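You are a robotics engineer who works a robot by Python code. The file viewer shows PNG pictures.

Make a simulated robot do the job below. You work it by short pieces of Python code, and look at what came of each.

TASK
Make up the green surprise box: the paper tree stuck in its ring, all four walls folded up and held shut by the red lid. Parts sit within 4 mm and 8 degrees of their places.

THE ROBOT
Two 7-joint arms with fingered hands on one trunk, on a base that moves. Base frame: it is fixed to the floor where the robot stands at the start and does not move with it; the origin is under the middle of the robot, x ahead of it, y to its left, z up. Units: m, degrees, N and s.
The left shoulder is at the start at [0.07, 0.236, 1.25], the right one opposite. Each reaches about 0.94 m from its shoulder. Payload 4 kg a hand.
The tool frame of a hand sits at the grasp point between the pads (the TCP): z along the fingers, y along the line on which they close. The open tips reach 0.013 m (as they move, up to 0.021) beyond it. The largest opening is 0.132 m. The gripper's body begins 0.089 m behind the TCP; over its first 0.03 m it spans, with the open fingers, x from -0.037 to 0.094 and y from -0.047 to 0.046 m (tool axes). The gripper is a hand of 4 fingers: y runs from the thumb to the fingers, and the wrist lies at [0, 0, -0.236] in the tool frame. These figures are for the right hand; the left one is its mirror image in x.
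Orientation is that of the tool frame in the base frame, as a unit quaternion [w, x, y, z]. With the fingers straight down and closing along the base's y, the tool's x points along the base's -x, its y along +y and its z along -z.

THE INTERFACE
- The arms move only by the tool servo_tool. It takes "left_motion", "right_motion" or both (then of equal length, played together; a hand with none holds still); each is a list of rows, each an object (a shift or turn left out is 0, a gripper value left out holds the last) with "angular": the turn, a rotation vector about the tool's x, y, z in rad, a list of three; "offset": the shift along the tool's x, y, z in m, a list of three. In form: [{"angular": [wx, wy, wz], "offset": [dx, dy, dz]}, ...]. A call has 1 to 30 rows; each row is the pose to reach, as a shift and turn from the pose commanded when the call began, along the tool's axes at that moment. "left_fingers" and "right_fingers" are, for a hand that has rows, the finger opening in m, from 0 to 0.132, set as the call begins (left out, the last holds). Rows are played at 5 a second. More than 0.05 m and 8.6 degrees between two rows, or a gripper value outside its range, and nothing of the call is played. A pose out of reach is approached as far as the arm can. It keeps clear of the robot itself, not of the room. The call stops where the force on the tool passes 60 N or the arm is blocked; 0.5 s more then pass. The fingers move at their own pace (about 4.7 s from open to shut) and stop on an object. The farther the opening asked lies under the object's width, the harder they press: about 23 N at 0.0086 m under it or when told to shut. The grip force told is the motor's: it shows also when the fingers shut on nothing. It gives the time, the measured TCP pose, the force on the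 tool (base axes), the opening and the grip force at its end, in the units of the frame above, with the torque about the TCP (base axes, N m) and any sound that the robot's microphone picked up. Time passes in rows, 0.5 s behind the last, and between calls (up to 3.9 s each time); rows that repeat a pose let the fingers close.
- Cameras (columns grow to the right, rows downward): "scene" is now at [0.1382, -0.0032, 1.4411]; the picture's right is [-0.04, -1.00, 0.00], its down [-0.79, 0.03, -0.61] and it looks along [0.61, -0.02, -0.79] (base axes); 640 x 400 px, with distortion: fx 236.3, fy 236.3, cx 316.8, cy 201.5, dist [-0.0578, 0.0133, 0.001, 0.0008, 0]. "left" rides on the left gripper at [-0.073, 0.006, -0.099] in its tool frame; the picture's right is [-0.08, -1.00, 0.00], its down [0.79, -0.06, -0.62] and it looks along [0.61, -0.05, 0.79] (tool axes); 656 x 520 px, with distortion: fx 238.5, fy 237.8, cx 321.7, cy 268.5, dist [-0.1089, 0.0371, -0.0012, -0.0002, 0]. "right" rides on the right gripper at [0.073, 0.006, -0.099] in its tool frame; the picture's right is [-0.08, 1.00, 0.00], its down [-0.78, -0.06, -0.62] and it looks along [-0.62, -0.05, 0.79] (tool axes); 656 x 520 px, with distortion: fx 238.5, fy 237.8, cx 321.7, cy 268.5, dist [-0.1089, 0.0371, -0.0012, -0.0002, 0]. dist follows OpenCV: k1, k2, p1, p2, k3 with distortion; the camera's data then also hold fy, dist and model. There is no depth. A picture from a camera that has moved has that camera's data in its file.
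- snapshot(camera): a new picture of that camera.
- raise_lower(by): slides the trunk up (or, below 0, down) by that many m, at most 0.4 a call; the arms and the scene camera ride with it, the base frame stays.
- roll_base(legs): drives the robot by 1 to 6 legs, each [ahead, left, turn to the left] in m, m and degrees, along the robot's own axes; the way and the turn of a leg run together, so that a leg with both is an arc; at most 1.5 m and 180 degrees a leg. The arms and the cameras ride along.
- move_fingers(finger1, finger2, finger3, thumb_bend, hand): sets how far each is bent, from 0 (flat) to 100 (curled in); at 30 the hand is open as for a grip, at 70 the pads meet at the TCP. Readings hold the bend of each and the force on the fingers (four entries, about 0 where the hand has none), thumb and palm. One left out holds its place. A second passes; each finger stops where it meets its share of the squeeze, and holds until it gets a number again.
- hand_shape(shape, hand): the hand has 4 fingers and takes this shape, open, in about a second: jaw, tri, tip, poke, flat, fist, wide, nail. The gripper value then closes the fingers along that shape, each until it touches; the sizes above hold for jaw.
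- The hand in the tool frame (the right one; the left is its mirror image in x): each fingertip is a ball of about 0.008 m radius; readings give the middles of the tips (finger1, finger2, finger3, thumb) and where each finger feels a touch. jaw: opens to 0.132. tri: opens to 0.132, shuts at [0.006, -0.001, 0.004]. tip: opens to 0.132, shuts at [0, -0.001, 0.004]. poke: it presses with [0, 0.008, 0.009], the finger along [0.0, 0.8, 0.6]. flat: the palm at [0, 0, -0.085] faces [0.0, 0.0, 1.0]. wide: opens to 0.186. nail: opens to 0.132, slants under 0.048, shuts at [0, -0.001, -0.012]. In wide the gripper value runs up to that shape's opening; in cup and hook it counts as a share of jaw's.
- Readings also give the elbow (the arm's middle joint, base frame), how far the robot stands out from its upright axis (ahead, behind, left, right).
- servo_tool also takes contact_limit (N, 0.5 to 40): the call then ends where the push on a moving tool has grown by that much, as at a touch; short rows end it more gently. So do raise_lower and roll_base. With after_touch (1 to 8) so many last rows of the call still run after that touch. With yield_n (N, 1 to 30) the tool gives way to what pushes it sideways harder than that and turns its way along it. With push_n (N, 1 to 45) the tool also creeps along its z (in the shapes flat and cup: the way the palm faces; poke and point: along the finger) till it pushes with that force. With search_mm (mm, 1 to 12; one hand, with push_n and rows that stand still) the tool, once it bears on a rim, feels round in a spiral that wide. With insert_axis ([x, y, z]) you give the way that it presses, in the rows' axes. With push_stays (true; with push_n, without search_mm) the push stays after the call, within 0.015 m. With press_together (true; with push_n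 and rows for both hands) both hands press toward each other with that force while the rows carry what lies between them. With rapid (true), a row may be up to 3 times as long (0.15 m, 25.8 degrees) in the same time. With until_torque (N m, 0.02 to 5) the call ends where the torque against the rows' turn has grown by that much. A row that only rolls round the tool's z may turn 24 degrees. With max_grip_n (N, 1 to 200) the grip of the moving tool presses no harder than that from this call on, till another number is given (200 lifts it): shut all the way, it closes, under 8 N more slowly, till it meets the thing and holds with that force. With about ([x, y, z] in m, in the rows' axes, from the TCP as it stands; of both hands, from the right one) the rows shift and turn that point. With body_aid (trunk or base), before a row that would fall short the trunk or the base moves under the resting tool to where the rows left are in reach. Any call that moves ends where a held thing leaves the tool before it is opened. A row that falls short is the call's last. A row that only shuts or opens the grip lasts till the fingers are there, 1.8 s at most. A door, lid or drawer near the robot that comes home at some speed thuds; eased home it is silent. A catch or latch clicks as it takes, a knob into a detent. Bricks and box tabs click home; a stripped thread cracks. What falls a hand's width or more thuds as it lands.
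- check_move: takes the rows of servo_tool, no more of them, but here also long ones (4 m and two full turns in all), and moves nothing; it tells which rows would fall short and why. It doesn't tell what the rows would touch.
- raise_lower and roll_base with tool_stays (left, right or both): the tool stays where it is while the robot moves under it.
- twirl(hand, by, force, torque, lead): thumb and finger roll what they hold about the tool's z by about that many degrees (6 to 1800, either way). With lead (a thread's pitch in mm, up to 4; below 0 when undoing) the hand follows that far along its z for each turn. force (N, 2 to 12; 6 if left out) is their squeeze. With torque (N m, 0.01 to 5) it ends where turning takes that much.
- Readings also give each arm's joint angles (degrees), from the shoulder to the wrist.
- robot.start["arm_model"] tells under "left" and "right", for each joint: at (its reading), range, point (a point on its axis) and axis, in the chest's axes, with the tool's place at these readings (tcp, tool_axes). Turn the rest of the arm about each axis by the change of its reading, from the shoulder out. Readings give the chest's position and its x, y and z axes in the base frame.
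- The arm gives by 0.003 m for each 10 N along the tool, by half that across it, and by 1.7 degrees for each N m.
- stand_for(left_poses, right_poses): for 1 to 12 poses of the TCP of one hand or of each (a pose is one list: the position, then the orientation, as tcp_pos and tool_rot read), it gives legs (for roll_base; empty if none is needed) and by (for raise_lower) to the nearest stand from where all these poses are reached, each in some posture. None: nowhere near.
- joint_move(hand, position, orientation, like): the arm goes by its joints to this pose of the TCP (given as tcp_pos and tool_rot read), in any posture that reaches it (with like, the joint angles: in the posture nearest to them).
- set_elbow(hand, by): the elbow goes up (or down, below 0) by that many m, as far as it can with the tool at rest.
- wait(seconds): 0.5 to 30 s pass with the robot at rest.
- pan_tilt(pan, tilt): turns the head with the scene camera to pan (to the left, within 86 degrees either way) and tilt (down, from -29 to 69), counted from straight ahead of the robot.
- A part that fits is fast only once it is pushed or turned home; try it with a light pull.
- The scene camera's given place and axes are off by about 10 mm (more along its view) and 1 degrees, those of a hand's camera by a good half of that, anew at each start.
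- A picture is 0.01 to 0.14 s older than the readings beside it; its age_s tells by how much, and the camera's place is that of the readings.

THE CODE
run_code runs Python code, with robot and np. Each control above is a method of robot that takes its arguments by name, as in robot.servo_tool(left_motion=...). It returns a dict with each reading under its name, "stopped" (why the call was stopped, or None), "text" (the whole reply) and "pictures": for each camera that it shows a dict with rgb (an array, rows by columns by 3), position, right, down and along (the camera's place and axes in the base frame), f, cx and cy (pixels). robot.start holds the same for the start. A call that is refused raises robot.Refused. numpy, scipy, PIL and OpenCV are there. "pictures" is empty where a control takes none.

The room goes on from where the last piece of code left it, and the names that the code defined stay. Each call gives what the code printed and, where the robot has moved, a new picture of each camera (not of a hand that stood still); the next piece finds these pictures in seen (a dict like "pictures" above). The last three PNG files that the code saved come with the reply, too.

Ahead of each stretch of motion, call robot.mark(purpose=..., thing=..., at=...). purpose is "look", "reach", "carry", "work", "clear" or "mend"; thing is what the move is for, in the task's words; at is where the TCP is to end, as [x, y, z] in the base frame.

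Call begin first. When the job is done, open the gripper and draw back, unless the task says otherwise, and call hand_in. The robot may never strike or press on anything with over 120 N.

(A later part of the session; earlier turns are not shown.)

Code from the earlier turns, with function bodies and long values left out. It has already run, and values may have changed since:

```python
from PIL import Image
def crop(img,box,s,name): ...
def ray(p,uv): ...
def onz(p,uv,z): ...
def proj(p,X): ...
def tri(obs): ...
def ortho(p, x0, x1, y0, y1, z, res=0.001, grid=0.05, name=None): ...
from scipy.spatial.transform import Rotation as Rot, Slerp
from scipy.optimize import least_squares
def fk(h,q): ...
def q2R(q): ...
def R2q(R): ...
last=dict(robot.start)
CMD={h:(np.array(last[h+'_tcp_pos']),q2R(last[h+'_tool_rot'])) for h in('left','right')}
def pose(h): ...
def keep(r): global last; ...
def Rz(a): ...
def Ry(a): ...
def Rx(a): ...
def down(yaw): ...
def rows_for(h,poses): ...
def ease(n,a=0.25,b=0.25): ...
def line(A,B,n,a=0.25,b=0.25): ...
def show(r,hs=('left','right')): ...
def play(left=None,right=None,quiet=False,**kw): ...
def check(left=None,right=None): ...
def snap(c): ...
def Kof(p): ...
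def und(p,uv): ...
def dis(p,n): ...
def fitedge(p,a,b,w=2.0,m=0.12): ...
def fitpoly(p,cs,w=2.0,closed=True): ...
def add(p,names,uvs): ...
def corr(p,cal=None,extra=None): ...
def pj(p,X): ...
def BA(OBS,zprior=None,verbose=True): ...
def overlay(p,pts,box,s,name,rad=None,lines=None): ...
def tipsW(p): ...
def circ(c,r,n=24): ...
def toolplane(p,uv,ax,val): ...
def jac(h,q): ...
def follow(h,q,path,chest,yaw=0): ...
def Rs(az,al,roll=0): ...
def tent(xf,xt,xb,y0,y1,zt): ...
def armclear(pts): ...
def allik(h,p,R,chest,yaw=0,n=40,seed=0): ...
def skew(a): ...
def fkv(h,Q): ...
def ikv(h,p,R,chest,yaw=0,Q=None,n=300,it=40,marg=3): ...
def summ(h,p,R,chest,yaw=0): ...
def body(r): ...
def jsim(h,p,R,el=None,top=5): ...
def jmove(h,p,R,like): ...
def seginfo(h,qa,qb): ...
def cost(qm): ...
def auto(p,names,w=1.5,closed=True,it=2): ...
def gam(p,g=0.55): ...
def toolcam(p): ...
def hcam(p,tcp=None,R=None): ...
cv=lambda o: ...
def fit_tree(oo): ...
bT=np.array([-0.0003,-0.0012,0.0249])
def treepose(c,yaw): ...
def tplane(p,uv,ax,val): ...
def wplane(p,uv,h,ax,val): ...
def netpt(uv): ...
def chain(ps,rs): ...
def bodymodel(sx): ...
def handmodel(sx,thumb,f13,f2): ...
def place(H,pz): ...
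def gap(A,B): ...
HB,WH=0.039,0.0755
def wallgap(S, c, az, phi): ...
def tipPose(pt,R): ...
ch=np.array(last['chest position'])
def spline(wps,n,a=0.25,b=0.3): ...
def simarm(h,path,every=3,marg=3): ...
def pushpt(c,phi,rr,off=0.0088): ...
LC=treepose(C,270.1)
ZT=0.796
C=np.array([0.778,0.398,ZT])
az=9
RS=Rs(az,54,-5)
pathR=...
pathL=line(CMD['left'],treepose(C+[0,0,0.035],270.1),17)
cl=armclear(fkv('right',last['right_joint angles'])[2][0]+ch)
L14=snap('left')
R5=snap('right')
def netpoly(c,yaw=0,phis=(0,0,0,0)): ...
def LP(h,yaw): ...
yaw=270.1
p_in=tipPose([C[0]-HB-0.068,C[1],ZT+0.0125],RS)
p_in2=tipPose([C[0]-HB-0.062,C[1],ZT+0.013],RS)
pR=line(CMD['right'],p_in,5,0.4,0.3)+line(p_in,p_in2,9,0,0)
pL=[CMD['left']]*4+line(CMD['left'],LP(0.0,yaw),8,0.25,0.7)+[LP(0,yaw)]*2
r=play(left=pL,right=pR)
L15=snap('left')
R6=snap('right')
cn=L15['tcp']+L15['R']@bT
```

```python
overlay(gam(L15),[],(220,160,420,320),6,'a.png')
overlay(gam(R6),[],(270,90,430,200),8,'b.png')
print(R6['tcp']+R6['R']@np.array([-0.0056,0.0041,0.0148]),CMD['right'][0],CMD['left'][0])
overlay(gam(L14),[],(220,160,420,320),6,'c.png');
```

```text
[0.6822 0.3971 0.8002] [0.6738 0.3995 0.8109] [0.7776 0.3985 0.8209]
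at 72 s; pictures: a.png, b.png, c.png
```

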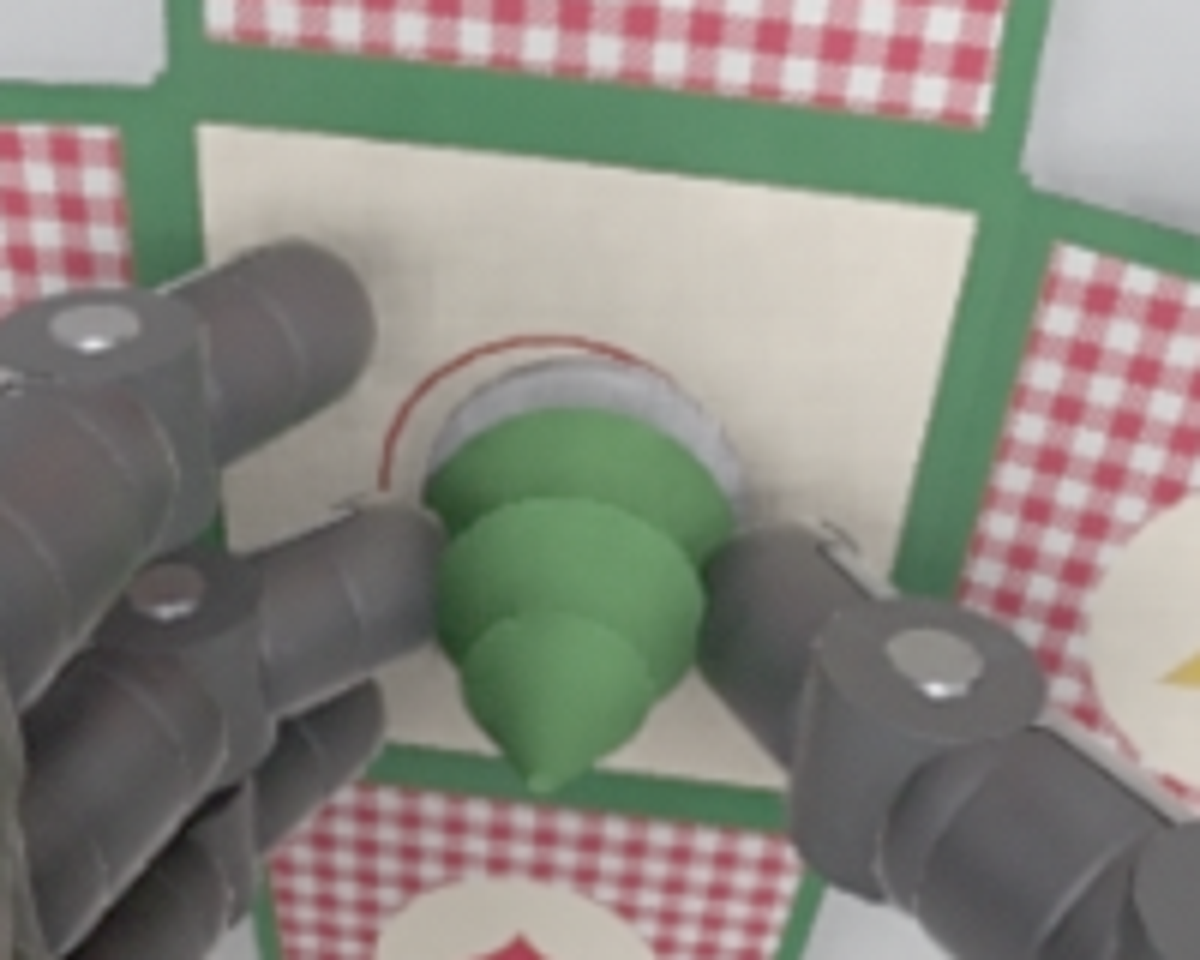

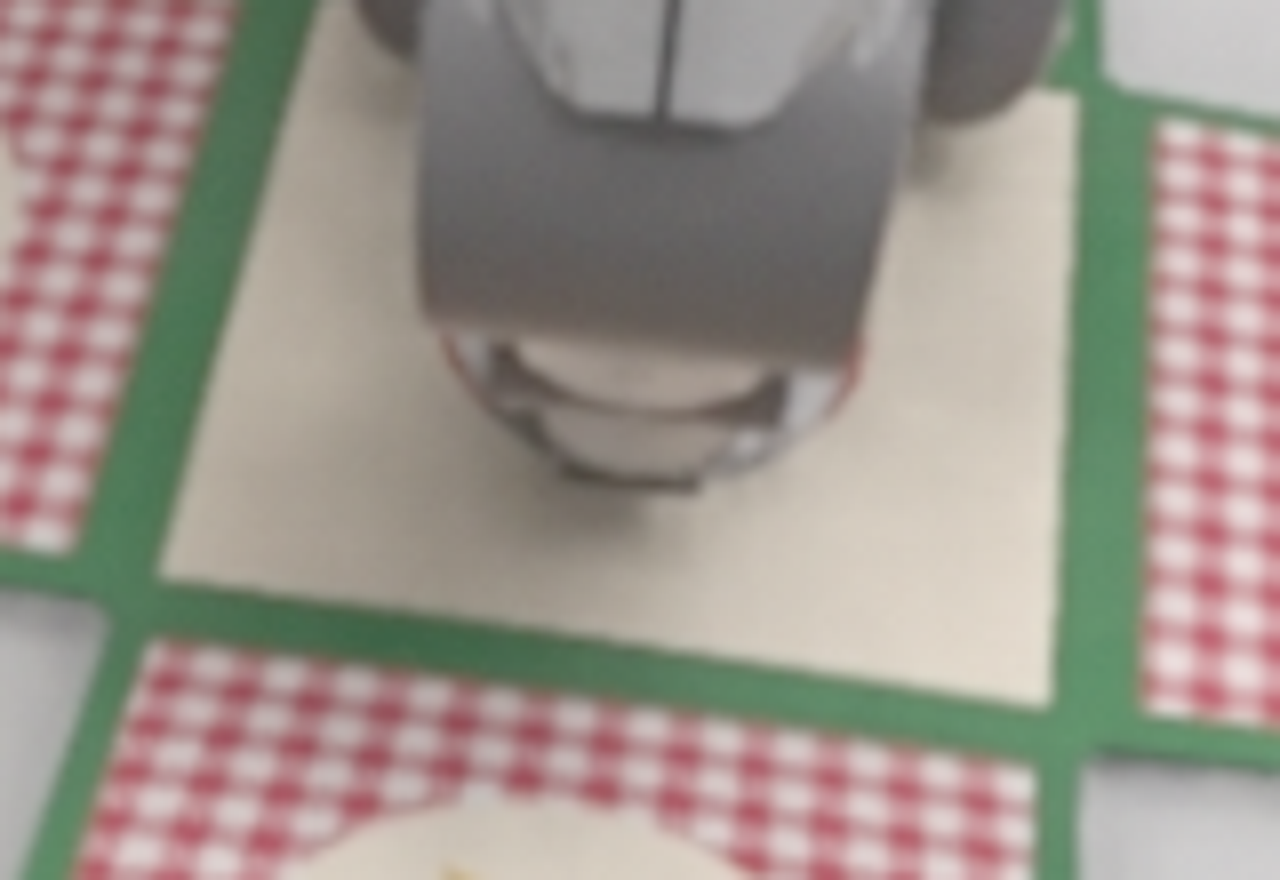

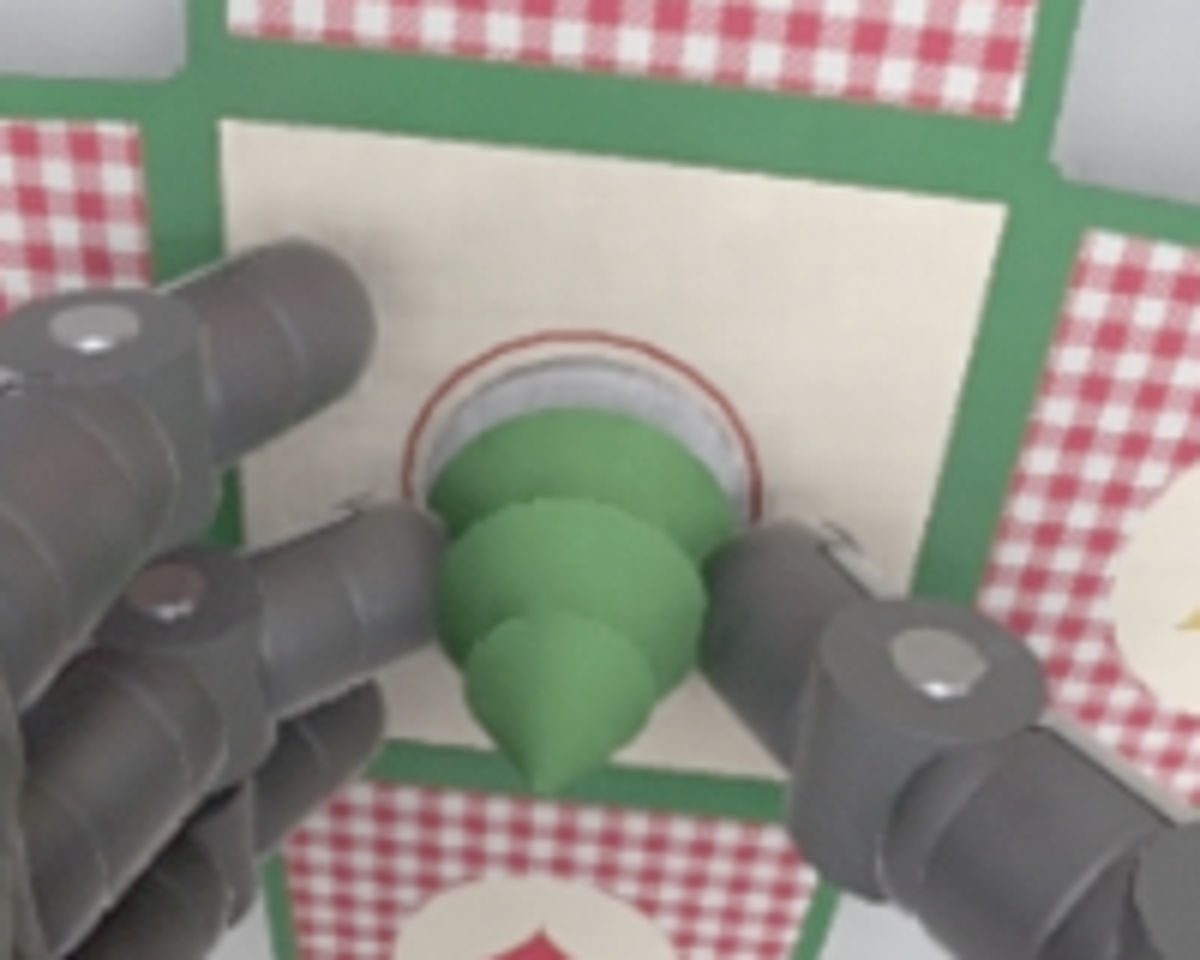

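```python
def netfeat(p,guess,w=1.2):
    return [fitpoly(p,g,w,False) for g in guess]
g14=[[(255,228),(256,179.5),(387.5,194),(374,245)],[(245,172),(123.5,170),(150,232)],[(263,295),(269,344),(344.5,351.5),(356,315)],[(400,189),(518.5,213.5),(466.5,300.5),(440,299)]]
g15=[[(252.8,205),(252,180),(382.5,195),(371,245)],[(243,173),(122,171),(148,232)],[(262,297),(267.5,345),(341.5,353),(353,315)],[(395,191),(533,232),(471,324.5),(460,321)]]
f14=np.concatenate(netfeat(L14,g14));f15=np.concatenate(netfeat(L15,g15));print(np.c_[f14,f15].round(1))
Rn=treepose(C,270.1)[1]
def nf(p):
    return hcam(p,-Rn@bT,Rn)   # camera in a frame at the tree's foot, base axes
X14=onz(nf(L14),f14,0);print(X14)
def res(x):
    X=X14.copy();h0=np.array([-HB,0,0]);X[5:]=(X[5:]-h0)@Ry(x[6]).T+h0
    return (pj(nf(L15),Rot.from_rotvec(np.radians(x[3:6])).apply(X)+x[:3]/1000)-f15).ravel()
so=least_squares(res,np.r_[np.zeros(6),18]);print(so.x,np.abs(so.fun).max())
```

```text
[[257.3 179.4 252.3 179.8]
 [387.3 193.8 382.5 195.3]
 [121.1 169.7 120.9 170.5]
 [269.2 343.8 266.4 343.7]
 [343.9 352.  341.  353.4]
 [519.  213.8 533.9 232.9]
 [465.4 300.1 470.8 325.3]]
[[ 0.0353 -0.0366  0.    ]
 [-0.0362 -0.036   0.    ]
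 [ 0.1161 -0.0363  0.    ]
 [ 0.0365  0.1143  0.    ]
 [-0.0337  0.1149  0.    ]
 [-0.1151 -0.0346  0.    ]
 [-0.1143  0.0356  0.    ]]
[ 2.8673  1.0179 -0.1518  0.3771  1.2107  0.1144 16.5061] 0.7325238574909463
at 72 s; pictures: none, as the robot has not moved
```

```python
robot.mark(purpose='mend',thing='paper tree',at=[0.7805,0.3995,0.822])
A=CMD['left'];B=CMD['right']
pL=[(A[0]+d,A[1]) for d in([0,0,0.002],[0,0,0.004],[0.001,0.0003,0.005],[0.002,0.0007,0.005],[0.0029,0.001,0.005])]
pR=[(B[0]+np.array([-0.001,0,0.0025])*min(1,(i+1)/3),B[1]) for i in range(5)]
r=play(left=pL,right=pR)
L16=snap('left');R7=snap('right')
overlay(gam(L16),[],(220,160,420,320),6,'a.png');
```

```text
t 72.6 stopped: None
left pos [0.7795, 0.4004, 0.8272] rot [0.029, 0.703, 0.71, 0.016] F [0.2, 0.4, -0.2] T [0.0, 0.0, 0.01] open 0.0381 grip 4.9
   ff [0.1, 4.7, 0.0, 0.0, 4.7, 0.1] tips [[-0.0232, 0.0265, 0.0114], [0.0, 0.0178, 0.0056], [0.0223, 0.0264, 0.0111], [0.0004, -0.0211, 0.0029]] q [72.6, 13.5, -101.4, 62.3, -65.2, -10.3, 139.0] elbow [0.5817, 0.6005, 1.2462]
right pos [0.6732, 0.3999, 0.8162] rot [-0.016, 0.885, 0.105, 0.453] F [0.6, 0.7, -0.3] T [0.01, 0.04, -0.01] open 0.0 grip 0.1
   ff [0.0, 0.0, 0.1, 0.0, 0.1, 0.0] tips [[0.0227, 0.0115, -0.0333], [-0.0001, 0.0111, -0.0327], [-0.0227, 0.0108, -0.0329], [0.001, 0.0009, 0.0045]] q [68.3, -9.8, -133.3, 85.8, -44.5, -72.7, -100.4] elbow [0.5634, 0.1573, 1.2127]
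  > left_touch: [-, [-0.0003, 0.0122, 0.0062], -, [0.0, -0.0138, 0.005]]
  > left joints allow a turn about the tool's z of: [340.0, -180.0]
  > right joints allow a turn about the tool's z of: [360.0, -50.0]
at 73 s; pictures: scene, left, a.png
```

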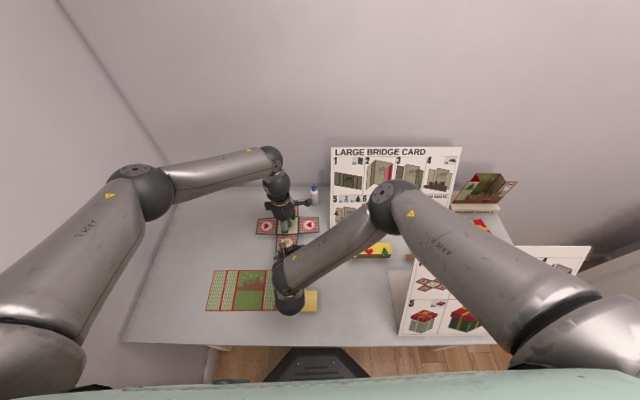

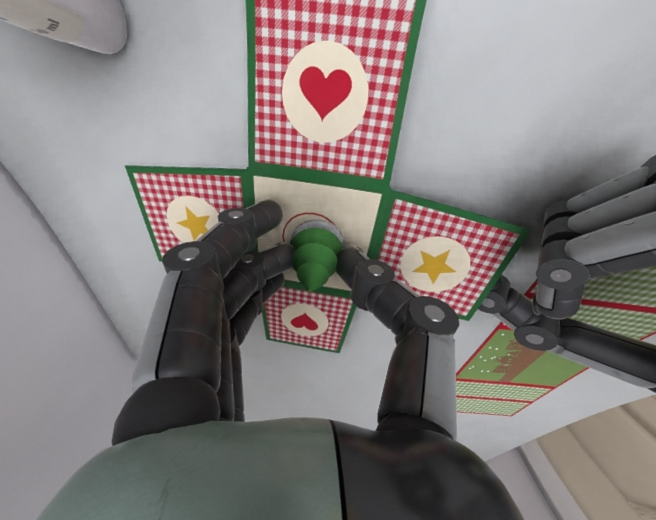

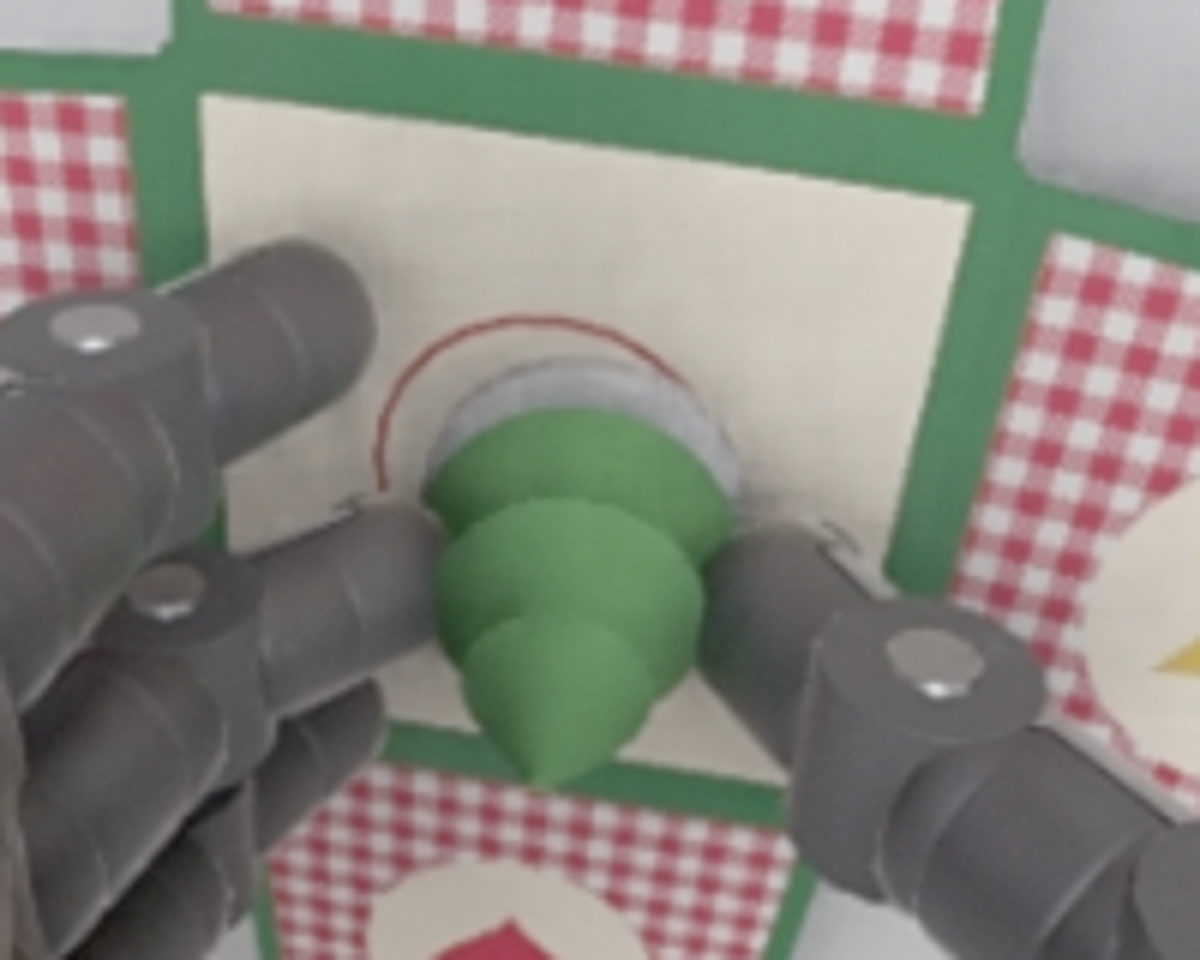

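```python
def netmodel(X,x):
    X=np.array(X,float).copy();h0=np.array([-HB,0,0]);m=X[:,0]<-HB-0.002;X[m]=(X[m]-h0)@Ry(x[6]).T+h0
    if len(x)>7:
        m=X[:,0]>HB+0.002;X[m]=(X[m]+h0)@Ry(-x[7]).T-h0
    return Rot.from_rotvec(np.radians(x[3:6])).apply(X)+x[:3]/1000
def netpose(p,g):
    f=np.concatenate(netfeat(p,g))
    so=least_squares(lambda x:np.r_[(pj(nf(p),netmodel(X14,x))-f).ravel(),x[7]/5],np.r_[np.zeros(6),18,0]);print(so.x,np.abs(so.fun).max());return so.x
g16=[[(254,201),(252.6,175),(381.7,193.3),(370,245)],[(243,168.5),(124,165.3),(150,232)],[(262,295),(267,342),(339.5,353),(351,315)],[(395,190),(528.5,229),(469.5,320.5),(458,317)]]
x16=netpose(L16,g16);x15=netpose(L15,g15)
overlay(gam(nf(L16)),[],(100,100,560,380),3,'a.png',lines=[netmodel(l,x16) for l in netpoly(np.zeros(3))]+[netmodel(circ([0,0,0],0.0187),x16)])
Image.fromarray(np.vstack([overlay(gam(p),[],(170,60,530,280),3,None) for p in(R6,R7)])).save('b.png')
```

```text
[ 3.8076 -0.3269 -1.6791  0.5534  3.6687 -0.3101 11.1888  1.7993] 0.920300196524579
[ 2.8826  1.031  -0.2097  0.3988  1.3738  0.1197 16.3065  0.3156] 0.7646690982416544
at 73 s; pictures: a.png, b.png
```

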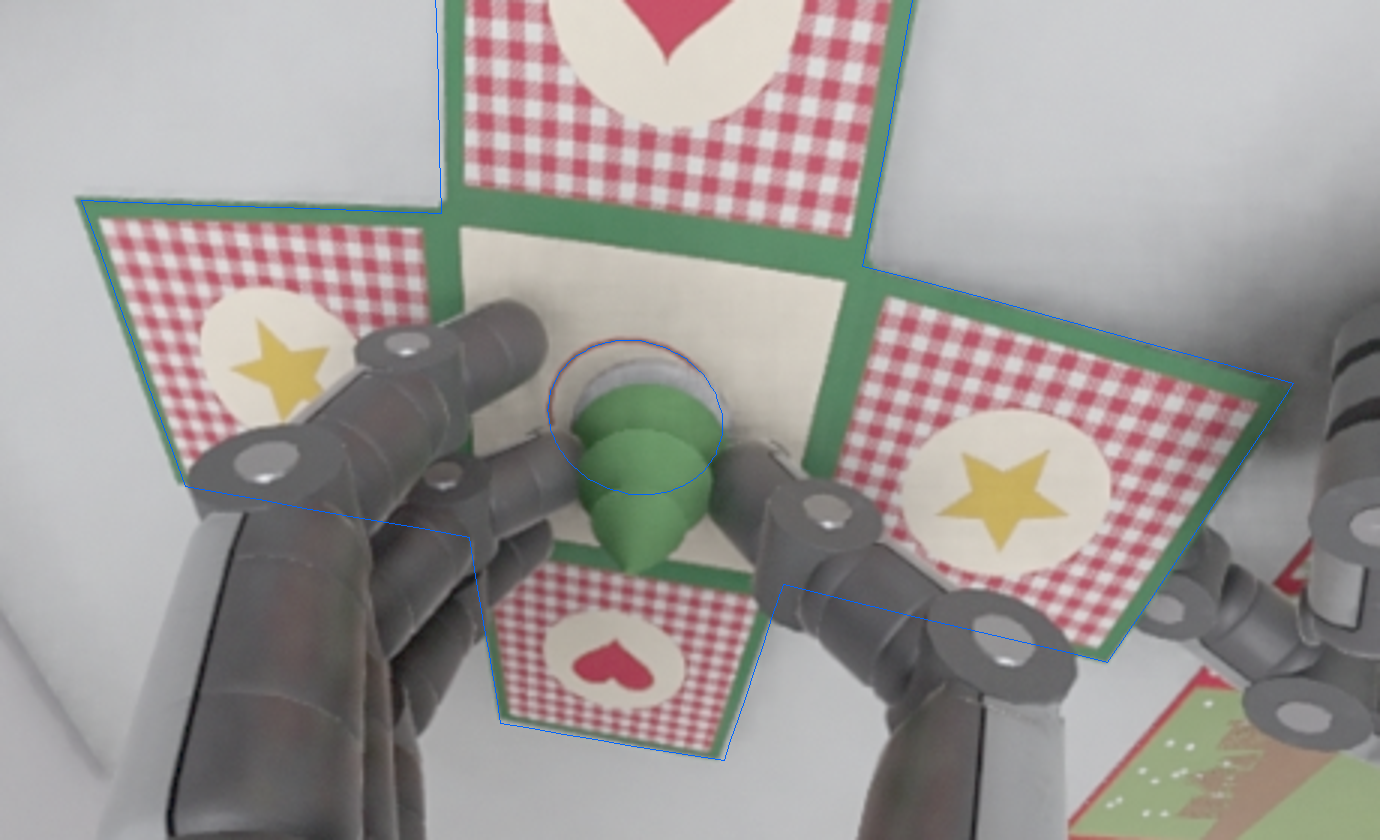

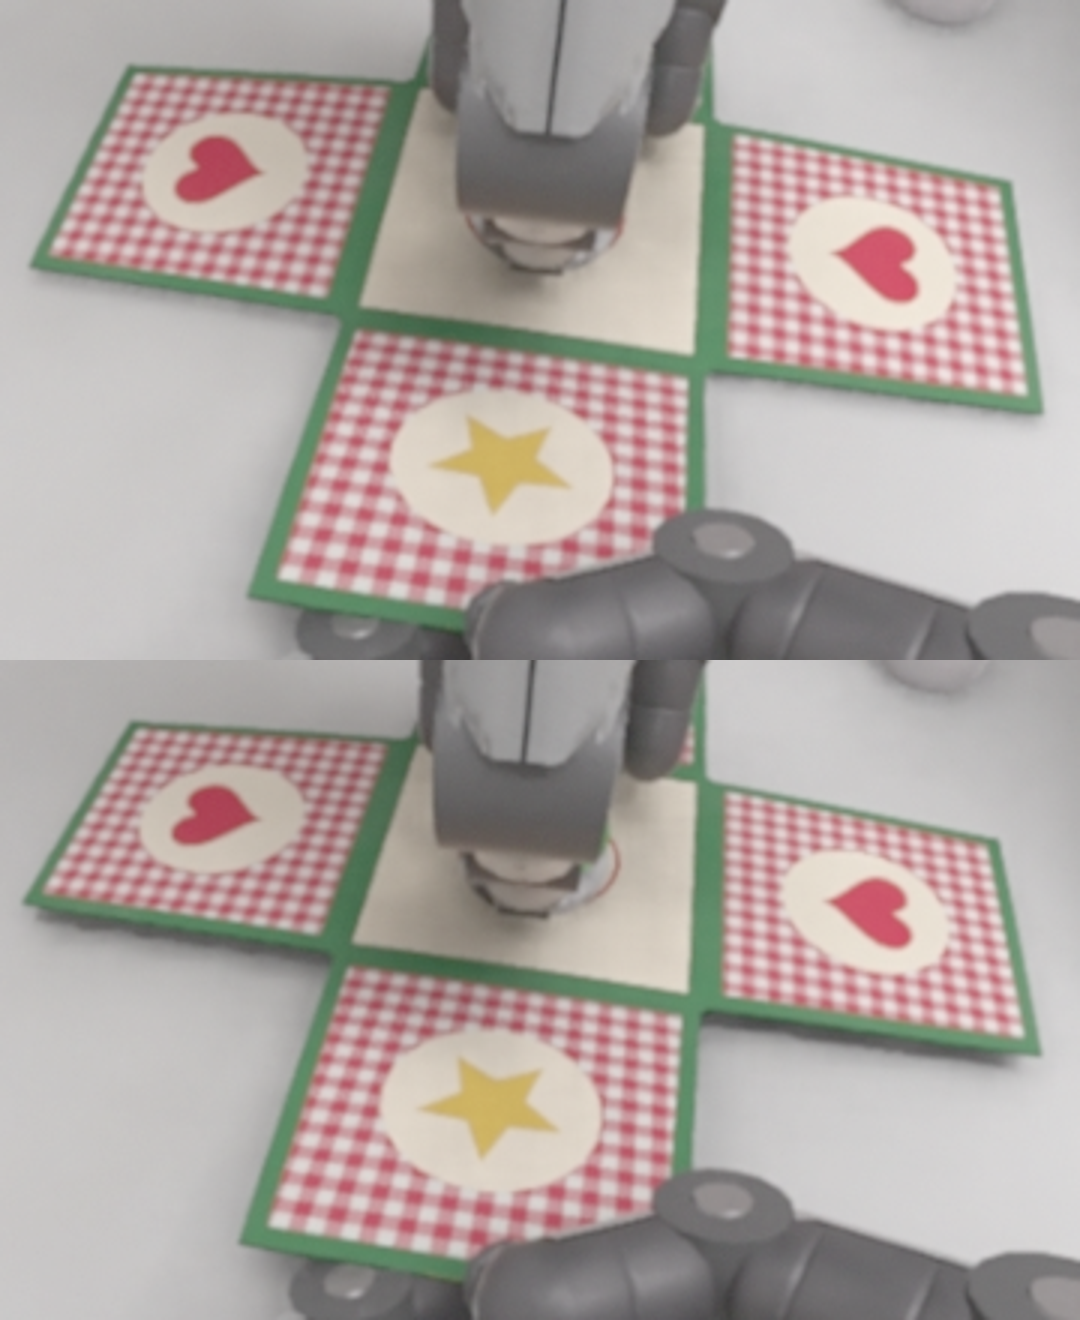

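```python
A=CMD['left']
pL=[(A[0]+d,A[1]) for d in([0,0,0.002],[0,0,0.006],[0,0,0.010],[0.001,0,0.0125],[0.0025,-0.0002,0.013],[0.0038,-0.0003,0.013])]
r=play(left=pL)
L17=snap('left');R8=snap('right')
overlay(gam(L17),[],(100,100,560,380),3,'a.png')
overlay(gam(R8),[],(170,40,530,300),3,'b.png');
```

```text
t 74.1 stopped: None
left pos [0.7836, 0.3996, 0.8408] rot [0.029, 0.703, 0.71, 0.016] F [0.0, 0.0, -0.4] T [0.01, -0.03, 0.01] open 0.0381 grip 4.6
   ff [0.1, 4.7, 0.0, 0.0, 4.6, 0.0] tips [[-0.0232, 0.0265, 0.0114], [0.0, 0.0178, 0.0056], [0.0223, 0.0264, 0.0111], [0.0004, -0.0211, 0.0029]] q [73.7, 13.7, -100.6, 62.9, -66.7, -10.0, 139.4] elbow [0.5817, 0.6009, 1.2579]
  > left_touch: [-, [-0.0005, 0.0126, 0.0054], -, [-0.0002, -0.0138, 0.0048]]
  > left joints allow a turn about the tool's z of: [340.0, -40.0]
at 74 s; pictures: scene, left, a.png, b.png
```

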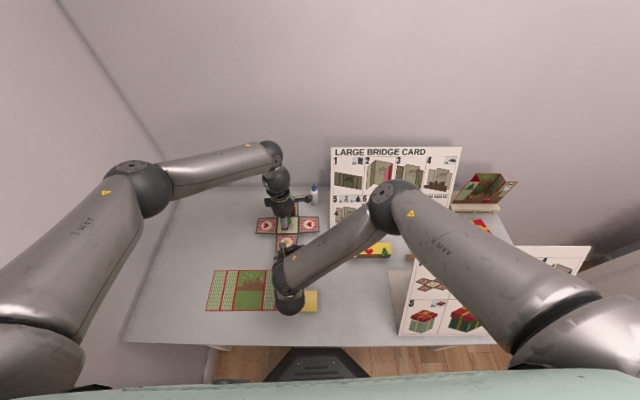

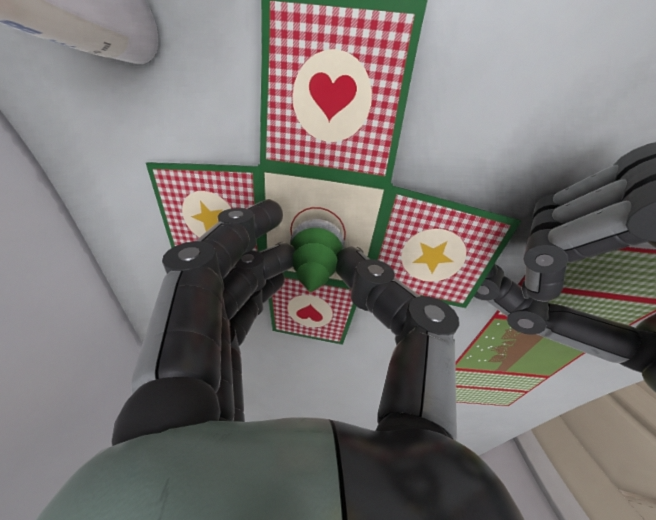

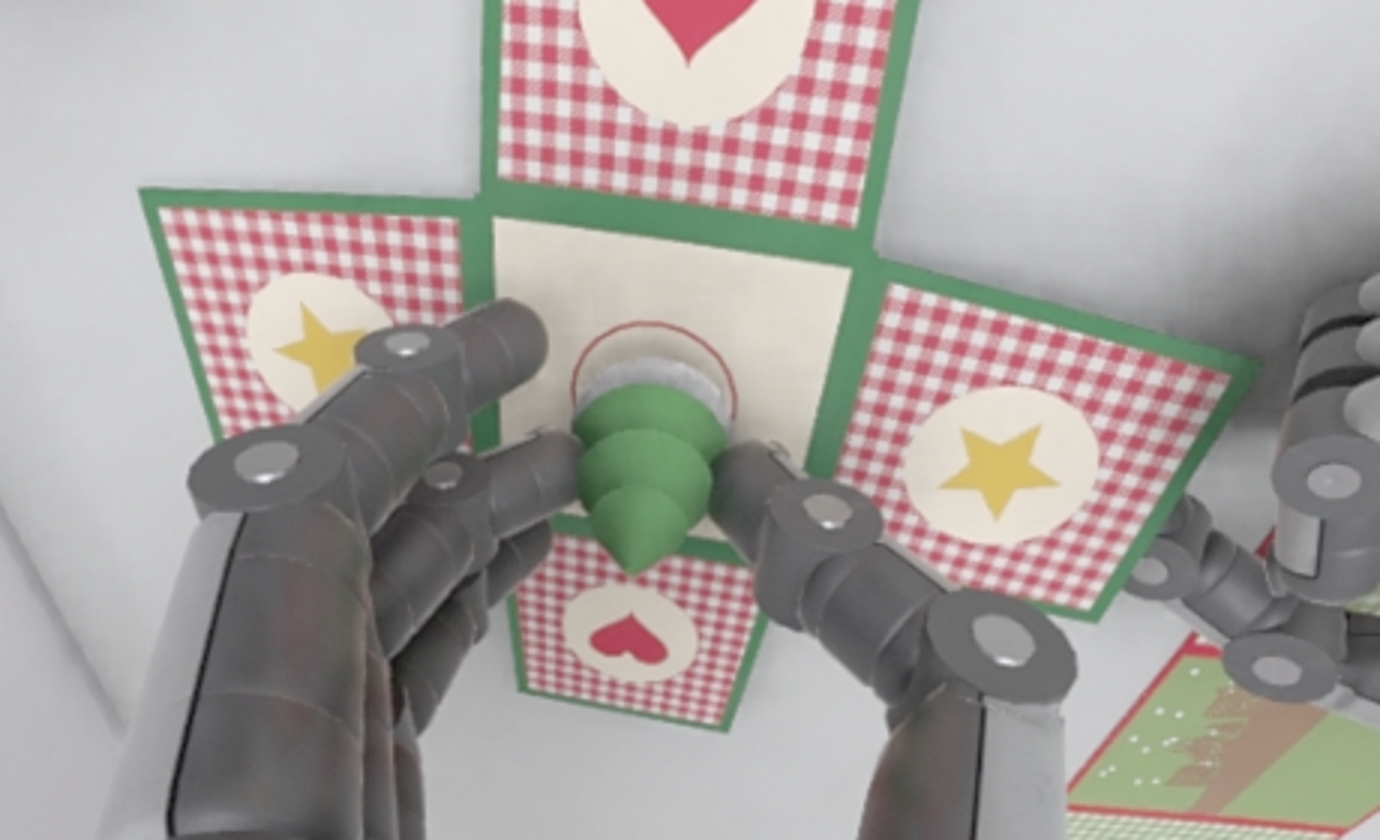

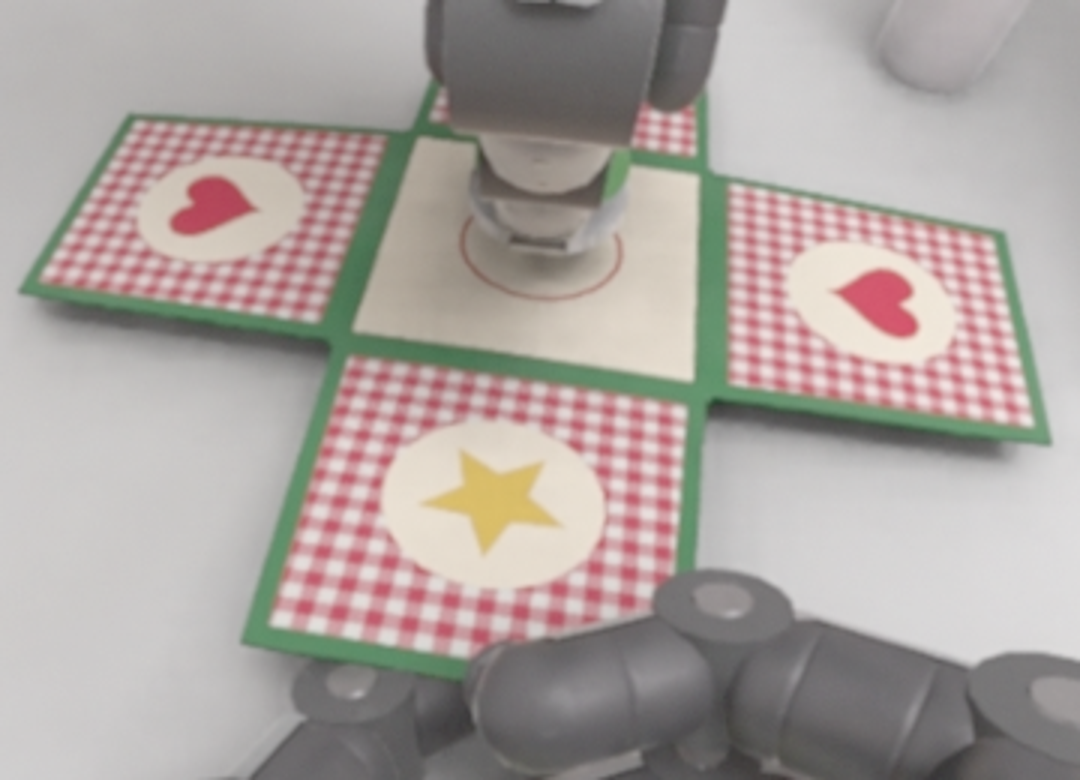

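```python
cv3=lambda l:[np.array(g)/3+[99.5,99.5] for g in l]
g17=cv3([[(495,295),(493,216),(852,267),(812,470)],[(460,198),(137,186),(195,370)],[(508,610),(518,691),(728,733),(762,635)],[(890,262),(1262,361),(1098,622),(1060,616)]])
x17=netpose(L17,g17)
overlay(gam(nf(L17)),[np.zeros(3),x17[:3]/1000],(220,160,420,320),6,'a.png',lines=[netmodel(l,x17) for l in netpoly(np.zeros(3))]+[netmodel(circ([0,0,0],0.0187),x17)]);
```

```text
[  0.8603   0.6332 -13.0145   0.2778   5.6874  -0.1055   6.8655   2.556 ] 0.5111953398540889
at 74 s; pictures: a.png
```

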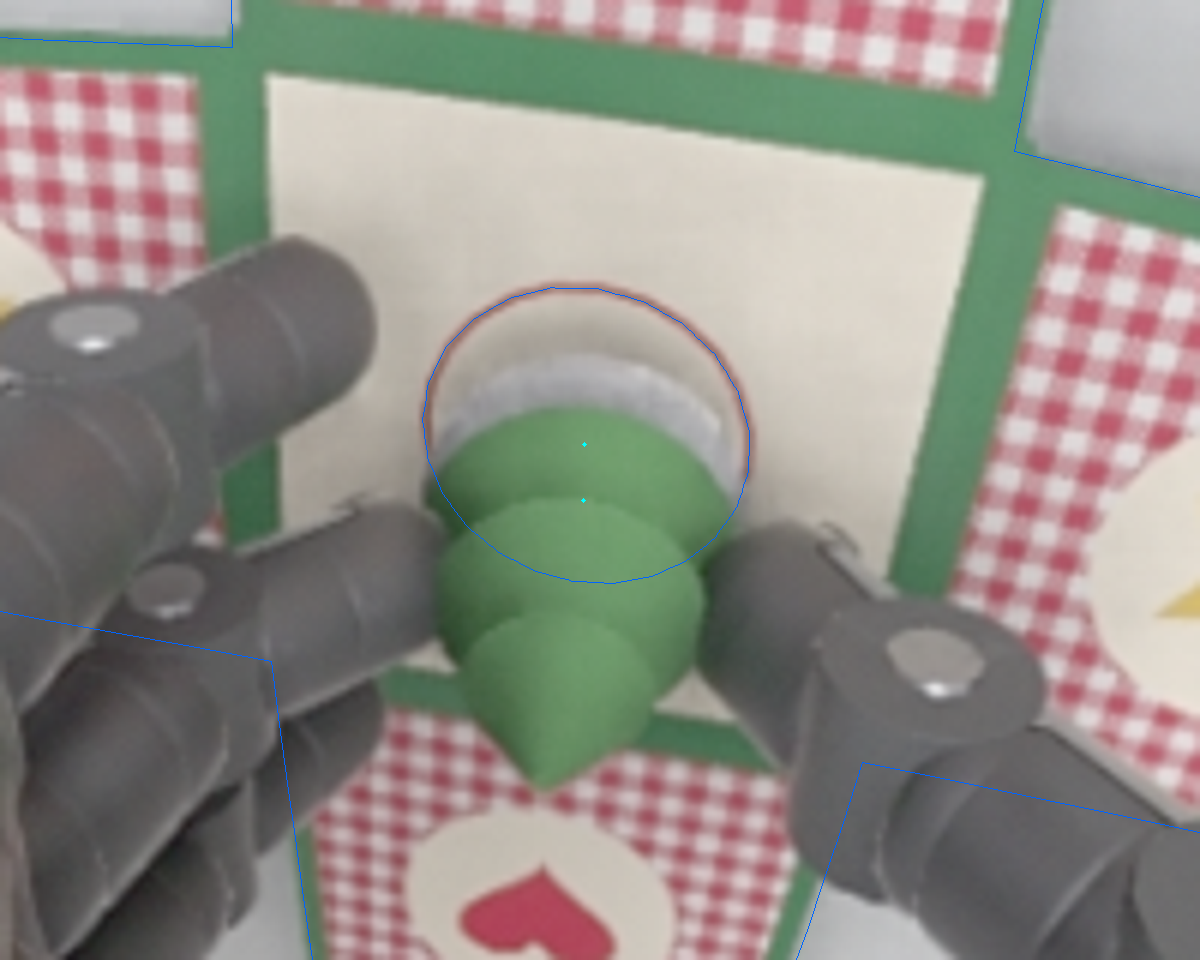

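```python
A=CMD['left'];B=CMD['right']
zs=[0.002,0.005,0.008,0.0105,0.012,0.0135,0.015,0.0162,0.0172,0.018]
pL=[(A[0]+np.r_[np.array([0.0006,0.0006])*min(1,(i+1)/2),-z],A[1]) for i,z in enumerate(zs)]
pR=[(B[0]+np.array([0.002,0,-0.0005])*np.clip((z-0.0113)/0.0067,0,1),B[1]) for z in zs]
r=play(left=pL,right=pR)
L18=snap('left');R9=snap('right')
def guess(x):
    G=[[(0.0353,-0.015,0),X14[0],X14[1],(-0.0362,0.0,0)],[(0.045,-0.039,0),X14[2],(0.1161,0.005,0)],[(0.0385,0.05,0),X14[3],X14[4],(-0.037,0.07,0)],[(-0.045,-0.0385,0),X14[5],X14[6],(-0.106,0.036,0)]]
    return lambda p:[pj(nf(p),netmodel(g,x)) for g in G]
x18=netpose(L18,guess(np.array([0,0,0,0.4,1.2,0,16,0.3]))(L18));x18=netpose(L18,guess(x18)(L18))
overlay(gam(nf(L18)),[],(220,160,420,320),6,'a.png',lines=[netmodel(l,x18) for l in netpoly(np.zeros(3))]);
```

```text
t 76.2 stopped: None
left pos [0.7856, 0.4009, 0.8224] rot [0.029, 0.704, 0.71, 0.017] F [-0.2, 0.0, 0.1] T [0.04, 0.01, 0.02] open 0.0381 grip 4.7
   ff [0.0, 4.9, 0.0, 0.0, 4.7, 0.1] tips [[-0.0232, 0.0265, 0.0114], [0.0, 0.0178, 0.0056], [0.0223, 0.0264, 0.0111], [0.0004, -0.0211, 0.0029]] q [72.1, 12.6, -101.2, 59.8, -64.9, -9.9, 137.5] elbow [0.5793, 0.5937, 1.2468]
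right pos [0.6758, 0.4008, 0.8147] rot [-0.016, 0.885, 0.104, 0.454] F [0.2, 0.3, -0.5] T [-0.01, 0.05, -0.02] open 0.0 grip 0.0
   ff [0.1, 0.1, 0.0, 0.0, 0.3, 0.0] tips [[0.0227, 0.0115, -0.0333], [-0.0001, 0.0111, -0.0327], [-0.0227, 0.0108, -0.0329], [0.0002, 0.0003, 0.0035]] q [68.5, -10.0, -133.7, 85.5, -44.1, -72.3, -100.4] elbow [0.5606, 0.1562, 1.2128]
  > left_touch: [-, [-0.0017, 0.0133, 0.0057], -, [0.0001, -0.0144, 0.0054]]
  > left joints allow a turn about the tool's z of: [340.0, -170.0]
  > right joints allow a turn about the tool's z of: [360.0, -50.0]
[ 0.848  -0.2103 -0.0697  0.3605  0.9644 -0.2478 16.7389 -0.0935] 0.4433817115361762
[ 1.1319 -0.3125  0.1021  0.3128  0.8571 -0.4416 16.862  -0.4826] 0.6006977231609767
at 76 s; pictures: scene, left, a.png
```

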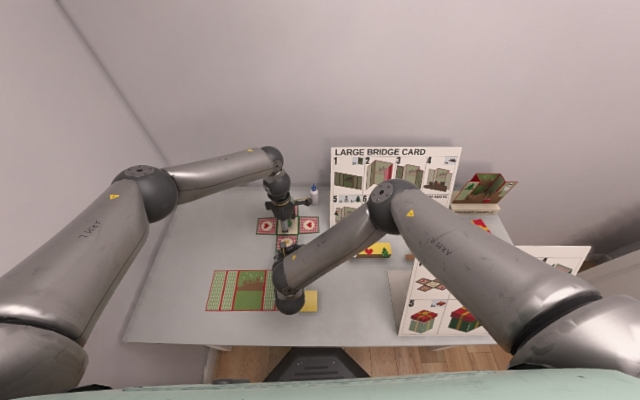

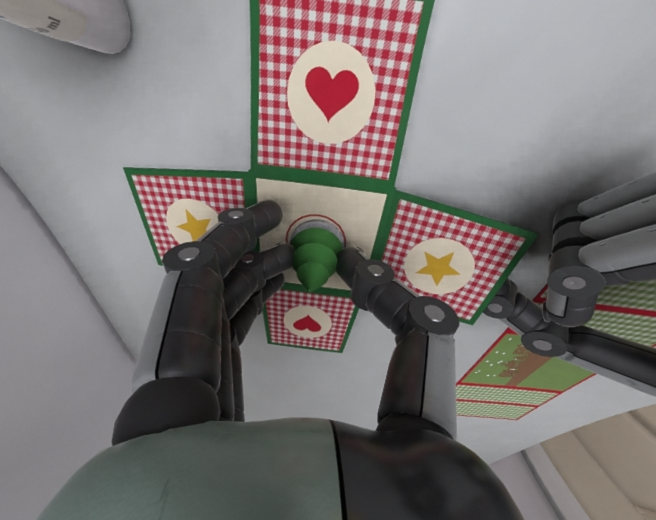

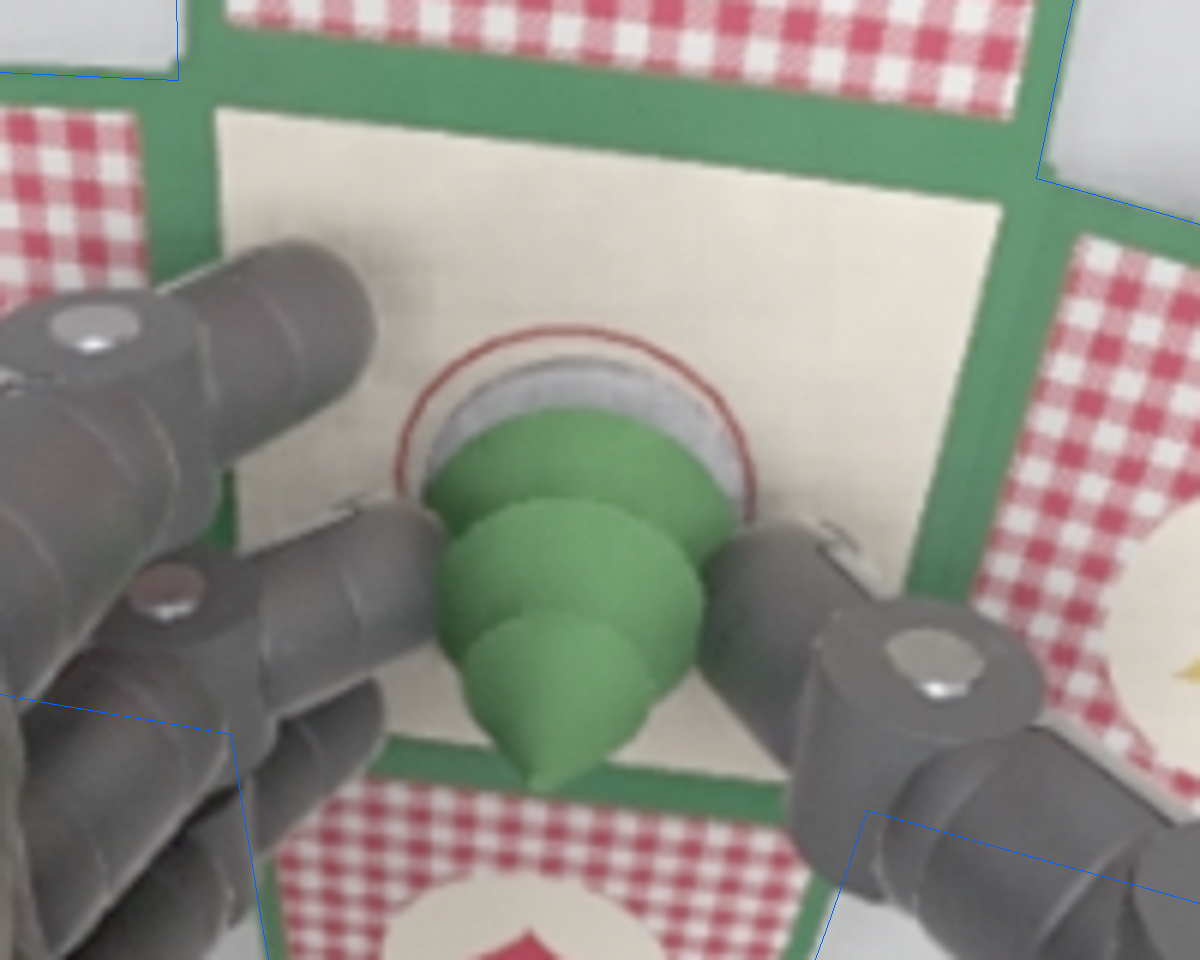

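```python
A=CMD['left']
r=play(left=[A]*20,push_n=10)
L19=snap('left')
x19=netpose(L19,guess(x18)(L19))
overlay(gam(nf(L19)),[],(220,160,420,320),6,'a.png');
```

```text
t 80.4 stopped: None
left pos [0.7863, 0.3997, 0.8195] rot [0.029, 0.703, 0.71, 0.016] F [-0.6, 1.7, 10.0] T [0.01, 0.06, 0.0] open 0.034 grip 7.1
   ff [0.0, 5.8, 0.0, 0.1, 7.7, 0.0] tips [[-0.0232, 0.0217, 0.0092], [-0.0007, 0.018, 0.0033], [0.0227, 0.0209, 0.0089], [0.0003, -0.0209, 0.002]] q [71.7, 12.1, -101.2, 58.7, -64.5, -9.8, 136.8] elbow [0.5793, 0.5917, 1.244]
  > left_mean force: [-1.1, 1.1, 9.32]
  > left_touch: [-, [-0.0003, 0.0139, 0.0071], -, [0.0, -0.0149, 0.006]]
  > right_mean force: [-0.1, -0.02, -0.39]
  > left joints allow a turn about the tool's z of: [340.0, -170.0]
[ 0.9567  0.0421  1.0689 -0.4749  0.2771 -0.382  16.3289 -2.8029] 1.0412653452058862
at 80 s; pictures: scene, left, a.png
```

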